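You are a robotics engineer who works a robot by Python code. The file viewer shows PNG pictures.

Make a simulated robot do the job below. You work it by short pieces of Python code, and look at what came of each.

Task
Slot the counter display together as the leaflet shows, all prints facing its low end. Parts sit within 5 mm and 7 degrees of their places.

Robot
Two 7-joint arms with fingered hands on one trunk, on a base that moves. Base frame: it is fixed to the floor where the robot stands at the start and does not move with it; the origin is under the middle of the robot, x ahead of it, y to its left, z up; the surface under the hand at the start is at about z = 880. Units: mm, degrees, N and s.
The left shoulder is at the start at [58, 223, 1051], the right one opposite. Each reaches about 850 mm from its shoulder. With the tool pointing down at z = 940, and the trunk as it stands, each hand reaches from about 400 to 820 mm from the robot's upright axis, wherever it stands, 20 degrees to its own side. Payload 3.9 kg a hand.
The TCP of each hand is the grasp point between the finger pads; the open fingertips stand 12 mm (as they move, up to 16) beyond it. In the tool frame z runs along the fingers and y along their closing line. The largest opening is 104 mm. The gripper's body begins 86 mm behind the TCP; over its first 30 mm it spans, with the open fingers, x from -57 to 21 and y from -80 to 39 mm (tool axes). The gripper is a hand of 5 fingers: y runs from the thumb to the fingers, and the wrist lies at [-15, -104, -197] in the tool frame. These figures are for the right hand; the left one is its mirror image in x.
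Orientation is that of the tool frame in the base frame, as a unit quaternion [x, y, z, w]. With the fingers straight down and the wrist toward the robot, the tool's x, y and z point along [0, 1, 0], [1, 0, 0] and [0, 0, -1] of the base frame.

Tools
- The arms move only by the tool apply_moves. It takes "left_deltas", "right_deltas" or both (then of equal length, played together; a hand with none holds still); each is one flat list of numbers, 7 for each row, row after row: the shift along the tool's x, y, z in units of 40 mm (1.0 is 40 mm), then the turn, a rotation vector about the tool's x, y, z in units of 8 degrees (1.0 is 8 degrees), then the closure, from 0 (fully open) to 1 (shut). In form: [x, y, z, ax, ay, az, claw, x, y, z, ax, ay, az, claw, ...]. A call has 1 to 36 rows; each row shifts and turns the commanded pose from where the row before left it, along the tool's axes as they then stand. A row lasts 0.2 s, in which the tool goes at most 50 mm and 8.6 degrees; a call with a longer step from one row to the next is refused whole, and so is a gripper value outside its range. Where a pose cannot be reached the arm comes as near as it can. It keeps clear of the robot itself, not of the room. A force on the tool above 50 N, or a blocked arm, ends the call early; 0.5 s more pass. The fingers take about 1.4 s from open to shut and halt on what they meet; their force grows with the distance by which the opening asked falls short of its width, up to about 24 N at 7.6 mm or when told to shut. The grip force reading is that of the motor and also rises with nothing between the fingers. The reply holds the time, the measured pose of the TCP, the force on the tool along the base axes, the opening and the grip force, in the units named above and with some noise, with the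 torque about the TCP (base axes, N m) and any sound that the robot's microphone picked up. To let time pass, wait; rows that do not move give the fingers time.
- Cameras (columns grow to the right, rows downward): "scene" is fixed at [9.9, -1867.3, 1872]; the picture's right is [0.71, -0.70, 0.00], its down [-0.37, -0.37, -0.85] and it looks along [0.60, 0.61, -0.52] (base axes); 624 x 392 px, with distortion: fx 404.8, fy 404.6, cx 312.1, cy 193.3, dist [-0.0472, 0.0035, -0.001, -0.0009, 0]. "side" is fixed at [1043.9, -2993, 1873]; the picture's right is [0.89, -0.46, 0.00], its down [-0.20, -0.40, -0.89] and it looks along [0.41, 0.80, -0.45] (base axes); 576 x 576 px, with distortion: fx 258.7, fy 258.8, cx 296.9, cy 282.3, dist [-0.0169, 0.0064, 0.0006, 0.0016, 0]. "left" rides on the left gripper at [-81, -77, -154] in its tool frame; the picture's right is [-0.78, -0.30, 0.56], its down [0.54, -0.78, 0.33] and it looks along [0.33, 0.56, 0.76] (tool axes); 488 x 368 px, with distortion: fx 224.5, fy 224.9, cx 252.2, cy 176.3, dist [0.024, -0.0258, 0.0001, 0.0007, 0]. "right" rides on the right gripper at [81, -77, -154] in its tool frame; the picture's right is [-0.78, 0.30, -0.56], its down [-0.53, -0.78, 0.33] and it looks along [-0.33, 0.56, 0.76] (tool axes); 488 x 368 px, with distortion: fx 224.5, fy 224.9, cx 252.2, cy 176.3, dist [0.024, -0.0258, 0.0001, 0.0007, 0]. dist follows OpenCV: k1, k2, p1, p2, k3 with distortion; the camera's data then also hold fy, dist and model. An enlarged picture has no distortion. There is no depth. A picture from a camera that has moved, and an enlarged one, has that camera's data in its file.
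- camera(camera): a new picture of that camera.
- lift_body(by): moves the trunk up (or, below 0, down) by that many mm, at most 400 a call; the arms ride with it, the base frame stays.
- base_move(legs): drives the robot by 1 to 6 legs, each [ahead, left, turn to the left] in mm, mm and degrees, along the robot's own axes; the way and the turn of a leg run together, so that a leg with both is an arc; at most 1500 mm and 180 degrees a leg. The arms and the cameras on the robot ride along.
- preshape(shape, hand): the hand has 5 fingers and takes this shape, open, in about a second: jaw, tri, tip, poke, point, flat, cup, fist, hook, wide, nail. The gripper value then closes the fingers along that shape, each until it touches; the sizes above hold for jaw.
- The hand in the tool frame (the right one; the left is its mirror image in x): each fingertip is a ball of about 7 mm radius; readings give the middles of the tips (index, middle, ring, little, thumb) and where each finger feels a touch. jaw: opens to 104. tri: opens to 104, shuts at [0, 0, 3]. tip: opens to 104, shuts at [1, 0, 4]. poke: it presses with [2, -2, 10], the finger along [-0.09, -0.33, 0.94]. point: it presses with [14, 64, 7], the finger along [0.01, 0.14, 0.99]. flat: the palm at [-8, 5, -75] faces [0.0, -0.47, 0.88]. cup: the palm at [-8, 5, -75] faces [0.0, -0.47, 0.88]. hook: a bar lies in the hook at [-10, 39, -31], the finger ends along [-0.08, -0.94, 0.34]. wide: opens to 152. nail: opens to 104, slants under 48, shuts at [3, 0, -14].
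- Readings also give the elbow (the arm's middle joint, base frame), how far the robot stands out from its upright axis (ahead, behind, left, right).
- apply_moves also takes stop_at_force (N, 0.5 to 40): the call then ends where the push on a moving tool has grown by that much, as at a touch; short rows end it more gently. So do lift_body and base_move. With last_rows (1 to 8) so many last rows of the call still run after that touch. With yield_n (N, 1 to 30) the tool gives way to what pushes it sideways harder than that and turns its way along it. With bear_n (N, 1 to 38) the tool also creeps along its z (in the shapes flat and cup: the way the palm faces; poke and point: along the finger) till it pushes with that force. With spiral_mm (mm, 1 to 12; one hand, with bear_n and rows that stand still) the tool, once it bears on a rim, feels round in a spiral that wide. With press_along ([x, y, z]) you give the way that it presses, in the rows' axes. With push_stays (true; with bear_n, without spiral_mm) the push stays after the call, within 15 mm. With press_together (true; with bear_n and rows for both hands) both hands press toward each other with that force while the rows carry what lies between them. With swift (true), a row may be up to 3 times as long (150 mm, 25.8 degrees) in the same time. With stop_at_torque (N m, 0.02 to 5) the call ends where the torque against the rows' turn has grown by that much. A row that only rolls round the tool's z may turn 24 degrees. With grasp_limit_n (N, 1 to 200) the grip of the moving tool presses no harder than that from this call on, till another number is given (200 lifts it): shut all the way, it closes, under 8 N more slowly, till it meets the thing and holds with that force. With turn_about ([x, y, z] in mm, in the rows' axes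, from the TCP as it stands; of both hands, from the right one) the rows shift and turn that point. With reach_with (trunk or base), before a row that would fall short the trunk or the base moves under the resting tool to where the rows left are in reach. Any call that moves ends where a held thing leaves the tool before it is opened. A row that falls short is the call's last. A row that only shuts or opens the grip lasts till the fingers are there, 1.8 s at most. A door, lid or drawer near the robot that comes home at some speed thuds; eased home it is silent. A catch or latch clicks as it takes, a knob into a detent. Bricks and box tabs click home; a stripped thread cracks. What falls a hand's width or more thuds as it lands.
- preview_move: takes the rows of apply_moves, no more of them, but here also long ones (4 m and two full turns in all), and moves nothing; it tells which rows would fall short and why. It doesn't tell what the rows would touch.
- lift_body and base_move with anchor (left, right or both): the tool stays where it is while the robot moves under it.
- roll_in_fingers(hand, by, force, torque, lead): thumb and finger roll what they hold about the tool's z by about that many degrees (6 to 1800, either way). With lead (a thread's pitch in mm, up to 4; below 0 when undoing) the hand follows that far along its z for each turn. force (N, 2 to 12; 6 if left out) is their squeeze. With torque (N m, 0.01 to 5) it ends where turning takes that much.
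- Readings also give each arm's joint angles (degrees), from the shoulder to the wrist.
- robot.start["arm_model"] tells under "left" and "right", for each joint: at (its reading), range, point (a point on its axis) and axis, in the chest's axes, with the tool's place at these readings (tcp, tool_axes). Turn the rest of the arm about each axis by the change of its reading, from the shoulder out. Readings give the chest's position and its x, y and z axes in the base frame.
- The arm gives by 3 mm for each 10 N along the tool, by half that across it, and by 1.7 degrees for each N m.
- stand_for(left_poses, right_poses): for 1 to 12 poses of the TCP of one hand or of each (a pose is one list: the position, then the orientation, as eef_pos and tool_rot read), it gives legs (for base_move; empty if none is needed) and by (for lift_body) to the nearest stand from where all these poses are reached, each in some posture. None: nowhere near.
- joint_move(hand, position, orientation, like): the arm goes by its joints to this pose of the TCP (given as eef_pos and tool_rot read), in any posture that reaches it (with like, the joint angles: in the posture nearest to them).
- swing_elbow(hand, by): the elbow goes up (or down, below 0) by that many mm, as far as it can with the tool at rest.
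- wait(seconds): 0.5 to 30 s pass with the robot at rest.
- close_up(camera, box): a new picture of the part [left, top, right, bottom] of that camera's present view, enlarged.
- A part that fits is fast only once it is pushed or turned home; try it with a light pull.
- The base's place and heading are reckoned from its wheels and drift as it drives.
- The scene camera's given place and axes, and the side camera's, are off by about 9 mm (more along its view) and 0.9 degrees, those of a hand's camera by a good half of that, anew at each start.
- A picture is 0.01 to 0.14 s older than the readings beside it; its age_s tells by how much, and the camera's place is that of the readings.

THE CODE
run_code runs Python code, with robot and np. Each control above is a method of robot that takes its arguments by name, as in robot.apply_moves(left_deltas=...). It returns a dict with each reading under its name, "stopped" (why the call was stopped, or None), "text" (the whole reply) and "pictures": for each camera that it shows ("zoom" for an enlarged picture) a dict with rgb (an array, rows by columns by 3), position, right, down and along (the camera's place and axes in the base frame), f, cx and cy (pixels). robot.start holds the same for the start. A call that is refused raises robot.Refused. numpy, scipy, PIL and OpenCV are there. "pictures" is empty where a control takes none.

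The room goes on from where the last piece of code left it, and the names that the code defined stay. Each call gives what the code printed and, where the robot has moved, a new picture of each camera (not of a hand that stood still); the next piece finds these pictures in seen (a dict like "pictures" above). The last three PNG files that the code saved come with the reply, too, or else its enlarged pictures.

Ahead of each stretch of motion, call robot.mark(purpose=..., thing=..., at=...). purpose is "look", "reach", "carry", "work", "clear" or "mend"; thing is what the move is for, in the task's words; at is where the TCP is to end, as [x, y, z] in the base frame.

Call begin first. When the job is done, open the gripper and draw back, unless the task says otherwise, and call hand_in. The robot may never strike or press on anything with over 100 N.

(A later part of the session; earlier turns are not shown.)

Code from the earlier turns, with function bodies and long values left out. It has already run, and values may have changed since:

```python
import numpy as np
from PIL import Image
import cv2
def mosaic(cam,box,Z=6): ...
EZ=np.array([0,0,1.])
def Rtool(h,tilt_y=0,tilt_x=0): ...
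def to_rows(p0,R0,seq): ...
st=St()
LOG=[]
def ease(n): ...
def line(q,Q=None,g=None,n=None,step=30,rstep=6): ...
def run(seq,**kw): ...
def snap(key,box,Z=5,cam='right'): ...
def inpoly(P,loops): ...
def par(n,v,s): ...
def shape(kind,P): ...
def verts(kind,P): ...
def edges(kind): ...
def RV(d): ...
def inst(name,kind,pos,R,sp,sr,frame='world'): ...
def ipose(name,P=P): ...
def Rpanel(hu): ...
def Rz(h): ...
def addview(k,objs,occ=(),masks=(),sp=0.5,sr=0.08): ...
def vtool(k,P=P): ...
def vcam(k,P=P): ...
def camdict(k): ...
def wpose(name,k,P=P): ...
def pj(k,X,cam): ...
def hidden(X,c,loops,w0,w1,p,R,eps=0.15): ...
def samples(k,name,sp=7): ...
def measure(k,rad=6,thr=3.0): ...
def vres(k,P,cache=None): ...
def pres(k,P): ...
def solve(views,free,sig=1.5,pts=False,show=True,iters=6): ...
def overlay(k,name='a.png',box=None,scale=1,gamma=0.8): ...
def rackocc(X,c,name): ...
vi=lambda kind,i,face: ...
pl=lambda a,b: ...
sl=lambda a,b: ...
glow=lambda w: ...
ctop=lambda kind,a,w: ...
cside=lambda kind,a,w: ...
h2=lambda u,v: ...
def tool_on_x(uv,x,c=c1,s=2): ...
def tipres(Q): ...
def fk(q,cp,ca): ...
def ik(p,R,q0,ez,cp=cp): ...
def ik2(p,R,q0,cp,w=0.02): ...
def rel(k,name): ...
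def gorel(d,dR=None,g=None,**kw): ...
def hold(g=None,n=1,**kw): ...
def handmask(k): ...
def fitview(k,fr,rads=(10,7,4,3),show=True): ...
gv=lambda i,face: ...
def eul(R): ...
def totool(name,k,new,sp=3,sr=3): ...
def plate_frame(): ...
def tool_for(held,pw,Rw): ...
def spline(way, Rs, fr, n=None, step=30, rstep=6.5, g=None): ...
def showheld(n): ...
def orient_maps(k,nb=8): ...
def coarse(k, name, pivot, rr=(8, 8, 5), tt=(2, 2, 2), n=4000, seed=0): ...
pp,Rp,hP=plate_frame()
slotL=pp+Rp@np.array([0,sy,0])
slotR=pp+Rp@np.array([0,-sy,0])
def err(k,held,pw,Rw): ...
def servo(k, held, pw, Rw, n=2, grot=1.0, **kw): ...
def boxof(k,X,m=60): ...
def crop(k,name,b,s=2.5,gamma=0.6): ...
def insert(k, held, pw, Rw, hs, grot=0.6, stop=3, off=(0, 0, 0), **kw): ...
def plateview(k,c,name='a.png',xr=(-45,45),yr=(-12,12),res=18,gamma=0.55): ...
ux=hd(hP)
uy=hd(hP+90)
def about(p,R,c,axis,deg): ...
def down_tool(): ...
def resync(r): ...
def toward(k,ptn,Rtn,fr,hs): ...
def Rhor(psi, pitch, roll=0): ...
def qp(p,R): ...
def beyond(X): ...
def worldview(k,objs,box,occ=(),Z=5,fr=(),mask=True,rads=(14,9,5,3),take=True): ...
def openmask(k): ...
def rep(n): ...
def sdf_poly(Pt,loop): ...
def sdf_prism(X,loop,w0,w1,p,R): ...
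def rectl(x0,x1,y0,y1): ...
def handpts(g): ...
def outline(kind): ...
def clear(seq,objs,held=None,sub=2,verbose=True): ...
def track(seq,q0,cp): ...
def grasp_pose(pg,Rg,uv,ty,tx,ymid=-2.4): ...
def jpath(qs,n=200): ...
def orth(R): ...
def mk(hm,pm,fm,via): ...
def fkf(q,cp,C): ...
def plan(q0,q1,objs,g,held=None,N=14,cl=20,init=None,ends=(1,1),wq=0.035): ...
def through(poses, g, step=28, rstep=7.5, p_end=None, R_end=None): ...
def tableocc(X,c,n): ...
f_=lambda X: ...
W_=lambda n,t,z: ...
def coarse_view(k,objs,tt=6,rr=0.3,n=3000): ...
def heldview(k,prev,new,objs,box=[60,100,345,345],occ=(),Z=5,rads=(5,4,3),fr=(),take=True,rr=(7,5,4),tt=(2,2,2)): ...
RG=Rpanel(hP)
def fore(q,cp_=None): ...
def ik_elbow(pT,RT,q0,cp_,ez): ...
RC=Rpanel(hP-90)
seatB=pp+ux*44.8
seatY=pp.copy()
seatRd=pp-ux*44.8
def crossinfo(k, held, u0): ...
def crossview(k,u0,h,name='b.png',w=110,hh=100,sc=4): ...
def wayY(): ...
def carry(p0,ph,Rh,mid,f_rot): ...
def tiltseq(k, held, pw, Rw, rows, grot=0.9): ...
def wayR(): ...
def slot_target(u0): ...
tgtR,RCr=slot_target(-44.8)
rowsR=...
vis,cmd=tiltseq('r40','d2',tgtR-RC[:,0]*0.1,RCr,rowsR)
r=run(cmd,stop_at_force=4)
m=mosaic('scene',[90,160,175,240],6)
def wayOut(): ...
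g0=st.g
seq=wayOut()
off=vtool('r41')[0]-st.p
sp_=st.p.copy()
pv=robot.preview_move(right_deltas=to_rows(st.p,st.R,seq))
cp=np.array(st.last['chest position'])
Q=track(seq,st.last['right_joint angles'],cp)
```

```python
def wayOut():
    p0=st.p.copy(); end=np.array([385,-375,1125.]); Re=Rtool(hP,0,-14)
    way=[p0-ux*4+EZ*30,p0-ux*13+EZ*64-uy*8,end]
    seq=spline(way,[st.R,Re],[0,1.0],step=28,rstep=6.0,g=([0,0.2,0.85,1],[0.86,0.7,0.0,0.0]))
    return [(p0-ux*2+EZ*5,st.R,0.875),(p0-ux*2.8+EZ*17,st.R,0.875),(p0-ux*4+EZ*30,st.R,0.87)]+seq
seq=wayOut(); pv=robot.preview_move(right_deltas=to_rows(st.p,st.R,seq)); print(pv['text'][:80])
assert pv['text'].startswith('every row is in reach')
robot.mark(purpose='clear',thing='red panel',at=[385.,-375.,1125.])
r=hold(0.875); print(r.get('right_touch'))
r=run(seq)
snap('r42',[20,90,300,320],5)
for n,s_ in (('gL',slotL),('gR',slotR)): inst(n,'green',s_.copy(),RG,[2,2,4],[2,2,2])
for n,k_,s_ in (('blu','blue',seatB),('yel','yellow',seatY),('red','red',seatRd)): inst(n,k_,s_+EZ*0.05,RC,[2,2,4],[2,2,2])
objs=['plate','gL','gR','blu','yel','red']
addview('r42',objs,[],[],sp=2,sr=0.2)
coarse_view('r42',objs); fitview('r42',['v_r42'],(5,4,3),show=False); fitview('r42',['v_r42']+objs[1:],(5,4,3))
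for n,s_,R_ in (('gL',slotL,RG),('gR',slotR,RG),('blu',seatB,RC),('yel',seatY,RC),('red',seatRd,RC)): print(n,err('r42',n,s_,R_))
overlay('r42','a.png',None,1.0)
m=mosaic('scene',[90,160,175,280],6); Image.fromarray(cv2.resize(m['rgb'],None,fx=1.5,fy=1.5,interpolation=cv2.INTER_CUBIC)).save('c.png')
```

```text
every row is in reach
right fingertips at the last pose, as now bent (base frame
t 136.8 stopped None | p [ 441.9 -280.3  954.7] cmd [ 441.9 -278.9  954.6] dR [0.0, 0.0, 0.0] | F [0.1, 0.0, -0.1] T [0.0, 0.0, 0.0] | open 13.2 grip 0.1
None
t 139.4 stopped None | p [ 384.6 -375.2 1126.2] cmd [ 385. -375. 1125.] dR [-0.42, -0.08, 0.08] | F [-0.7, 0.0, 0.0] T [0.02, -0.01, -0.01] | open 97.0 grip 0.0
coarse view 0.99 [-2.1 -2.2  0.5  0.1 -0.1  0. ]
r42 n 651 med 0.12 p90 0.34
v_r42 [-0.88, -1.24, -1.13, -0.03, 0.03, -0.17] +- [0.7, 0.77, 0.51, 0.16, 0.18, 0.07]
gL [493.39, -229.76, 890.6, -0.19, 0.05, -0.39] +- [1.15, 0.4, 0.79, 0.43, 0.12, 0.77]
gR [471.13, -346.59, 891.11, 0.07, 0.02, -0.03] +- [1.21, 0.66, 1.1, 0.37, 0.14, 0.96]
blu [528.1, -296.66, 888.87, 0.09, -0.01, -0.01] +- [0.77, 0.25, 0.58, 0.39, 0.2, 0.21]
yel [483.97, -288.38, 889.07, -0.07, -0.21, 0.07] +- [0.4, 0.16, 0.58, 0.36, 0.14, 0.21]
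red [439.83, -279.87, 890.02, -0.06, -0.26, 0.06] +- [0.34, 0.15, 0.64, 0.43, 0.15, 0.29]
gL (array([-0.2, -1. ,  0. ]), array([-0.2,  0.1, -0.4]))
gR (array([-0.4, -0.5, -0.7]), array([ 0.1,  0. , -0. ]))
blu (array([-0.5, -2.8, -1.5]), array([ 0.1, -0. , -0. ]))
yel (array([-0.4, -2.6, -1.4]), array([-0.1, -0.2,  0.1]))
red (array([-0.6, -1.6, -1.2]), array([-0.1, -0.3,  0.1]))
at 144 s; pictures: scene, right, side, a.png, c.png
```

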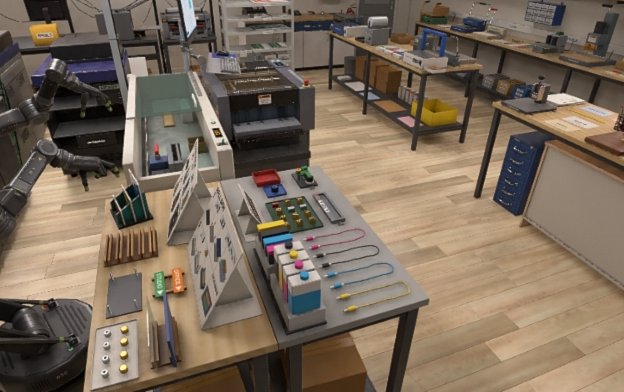

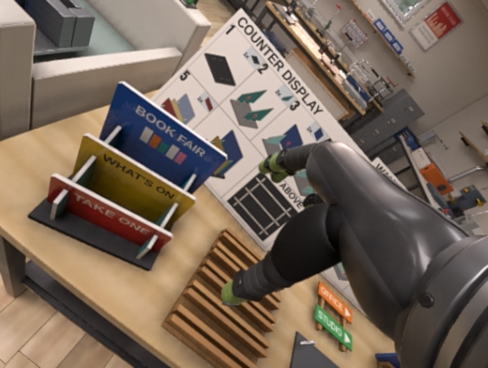

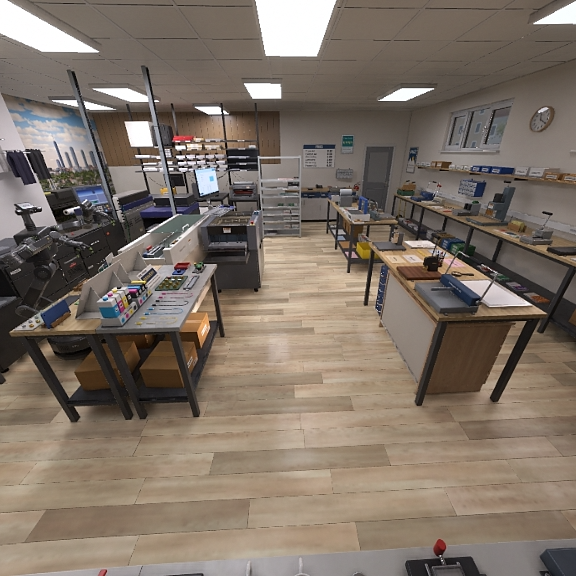

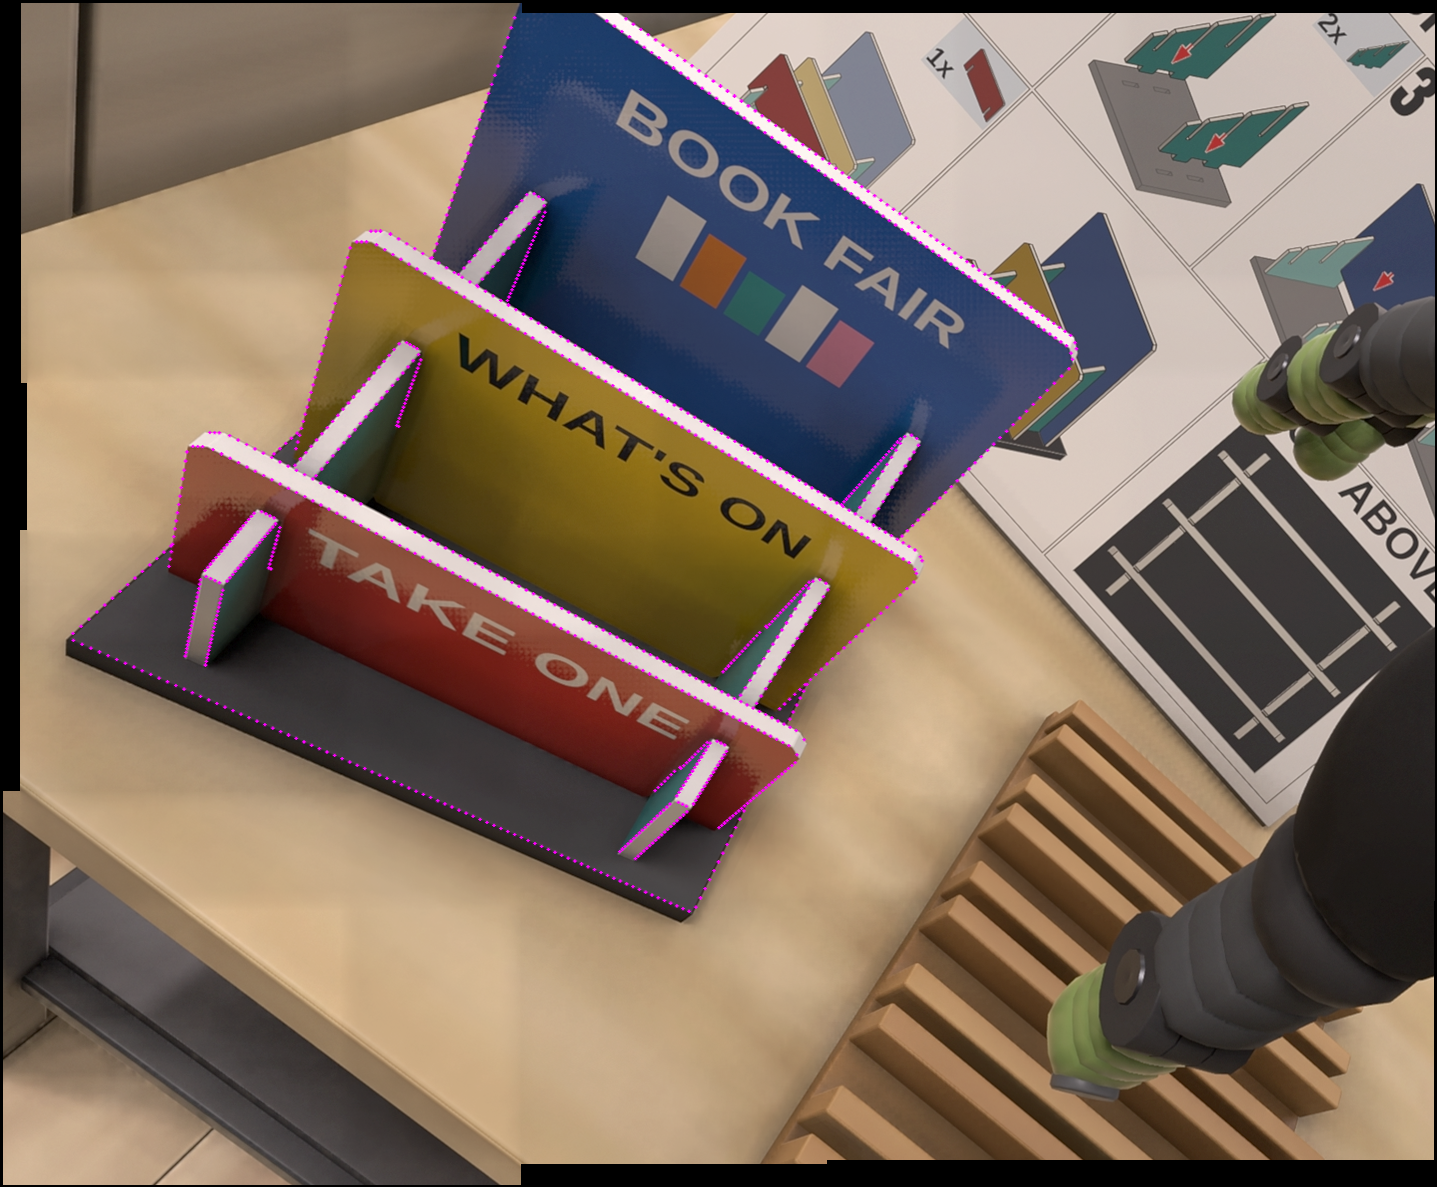

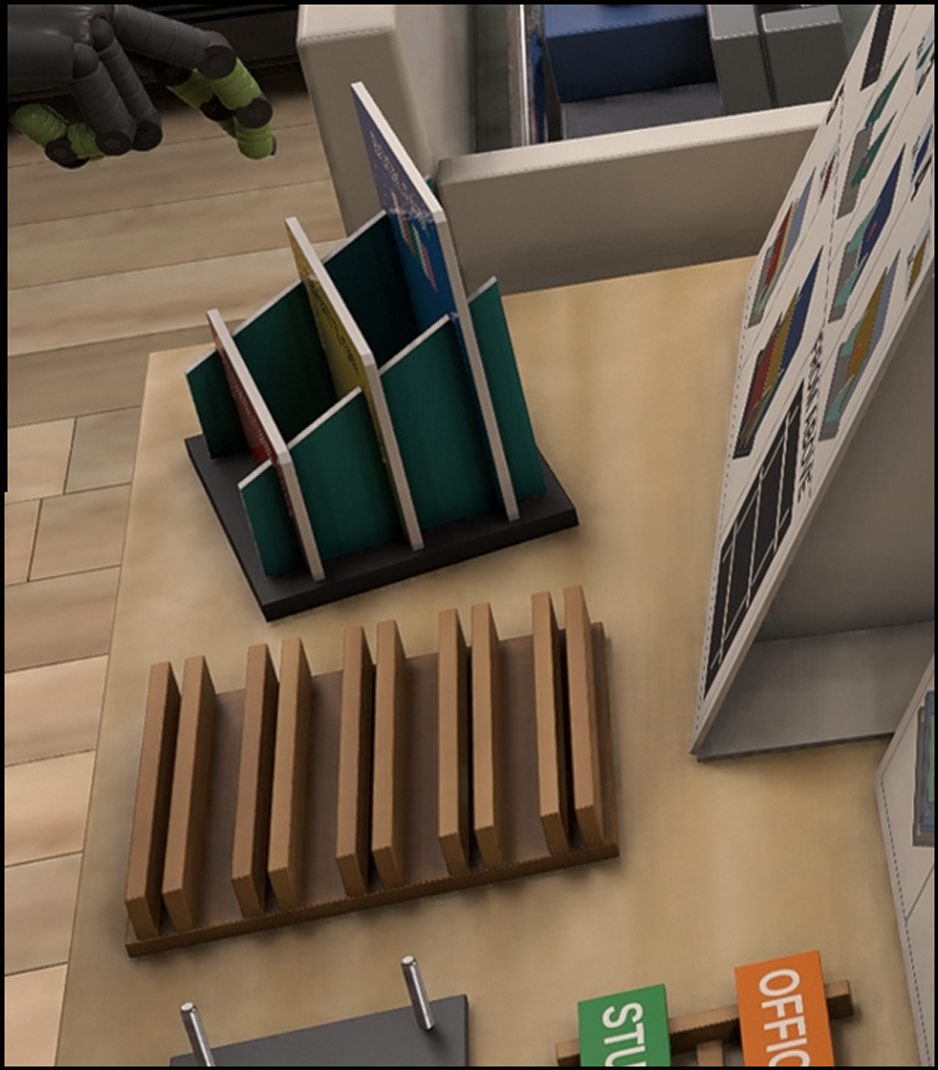

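```python
a=robot.start['pictures']['scene']['rgb']; b=robot.camera(camera='scene')['pictures']['scene']['rgb']
box=(70,140,360,392)
A=a[box[1]:box[3],box[0]:box[2]]; B=b[box[1]:box[3],box[0]:box[2]]
D=np.clip(np.abs(cv2.GaussianBlur(A.astype(np.float32),(0,0),0.8)-cv2.GaussianBlur(B.astype(np.float32),(0,0),0.8))*4,0,255).astype(np.uint8)
Image.fromarray(cv2.resize(np.hstack([A,B,D]),None,fx=2.1,fy=2.1,interpolation=cv2.INTER_CUBIC)).save('a.png')
# same fit with the parts held to the plate's surface
for n,s_ in (('gL',slotL),('gR',slotR)): inst(n,'green',s_.copy(),RG,[2,2,0.05],[2,2,2])
for n,k_,s_ in (('blu','blue',seatB),('yel','yellow',seatY),('red','red',seatRd)): inst(n,k_,s_+EZ*0.3,RC,[2,2,0.05],[2,2,2])
fitview('r42',['v_r42']+objs[1:],(5,4,3),show=False); fitview('r42',['v_r42']+objs[1:],(3,))
for n,s_,R_ in (('gL',slotL,RG),('gR',slotR,RG),('blu',seatB,RC),('yel',seatY,RC),('red',seatRd,RC)): print(n,err('r42',n,s_,R_))
print(max(np.linalg.norm(x['right_wrist_force']) for x in LOG if 'right_wrist_force' in x))
```

```text
r42 n 679 med 0.19 p90 0.51
v_r42 [-2.16, -1.56, 1.22, -0.07, -0.06, -0.17] +- [0.58, 0.77, 0.4, 0.16, 0.16, 0.08]
gL [493.94, -229.83, 891.63, 0.02, -0.0, 0.14] +- [0.41, 0.26, 0.05, 0.24, 0.12, 0.34]
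gR [471.25, -347.55, 891.62, 0.03, 0.07, 0.12] +- [0.79, 0.34, 0.05, 0.22, 0.14, 0.63]
blu [527.64, -297.49, 891.92, 0.39, 0.84, -0.02] +- [0.67, 0.27, 0.05, 0.27, 0.33, 0.21]
yel [482.98, -288.84, 891.92, 0.15, -0.22, 0.06] +- [0.14, 0.16, 0.05, 0.17, 0.13, 0.21]
red [438.77, -280.29, 891.93, -0.29, -0.29, 0.12] +- [0.1, 0.16, 0.05, 0.18, 0.14, 0.28]
gL (array([ 0.3,  0. , -0. ]), array([ 0. , -0. ,  0.1]))
gR (array([-0.1,  0. ,  0.2]), array([0. , 0.1, 0.1]))
blu (array([ 0.4,  0.3, -1.2]), array([ 0.4,  0.8, -0. ]))
yel (array([ 0.2,  0.3, -0.5]), array([ 0.1, -0.2,  0.1]))
red (array([-0. ,  0.3, -0.3]), array([-0.3, -0.3,  0.1]))
3.449637662132068
at 146 s; pictures: a.png
```

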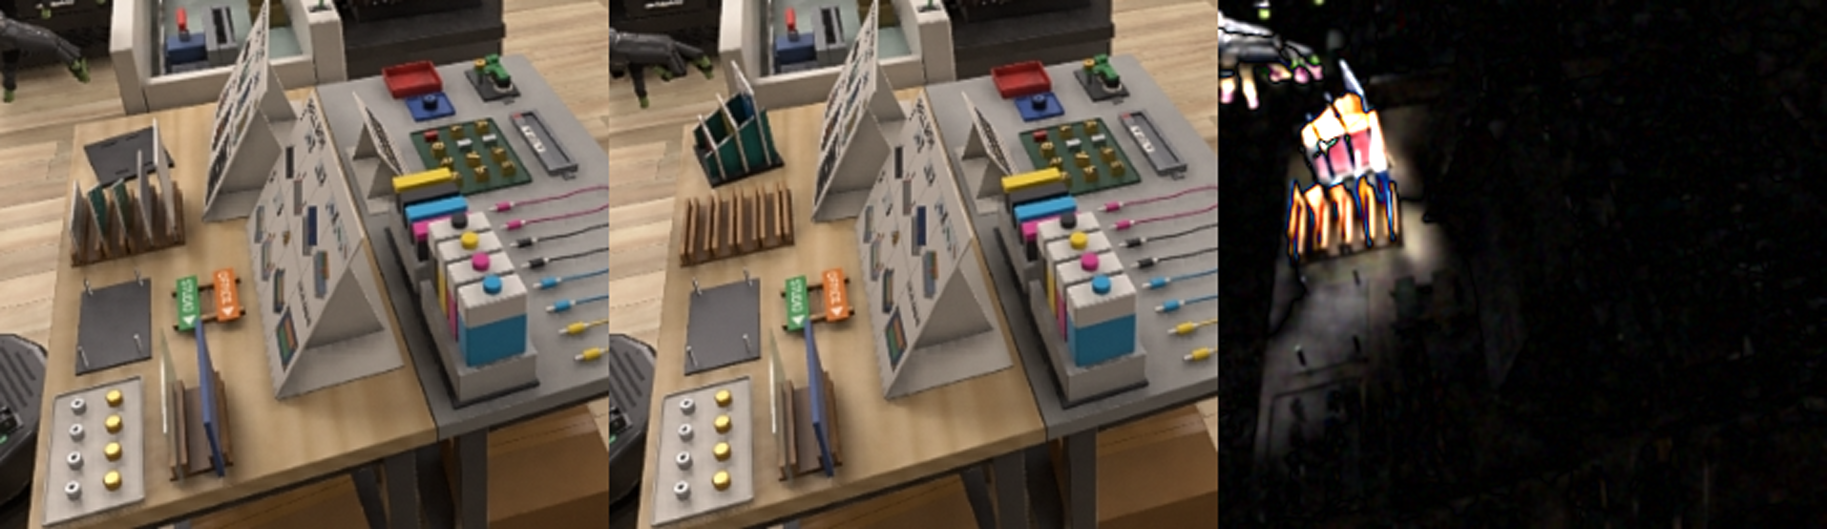

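Request:
hand_in()

```text
Handed in.
```

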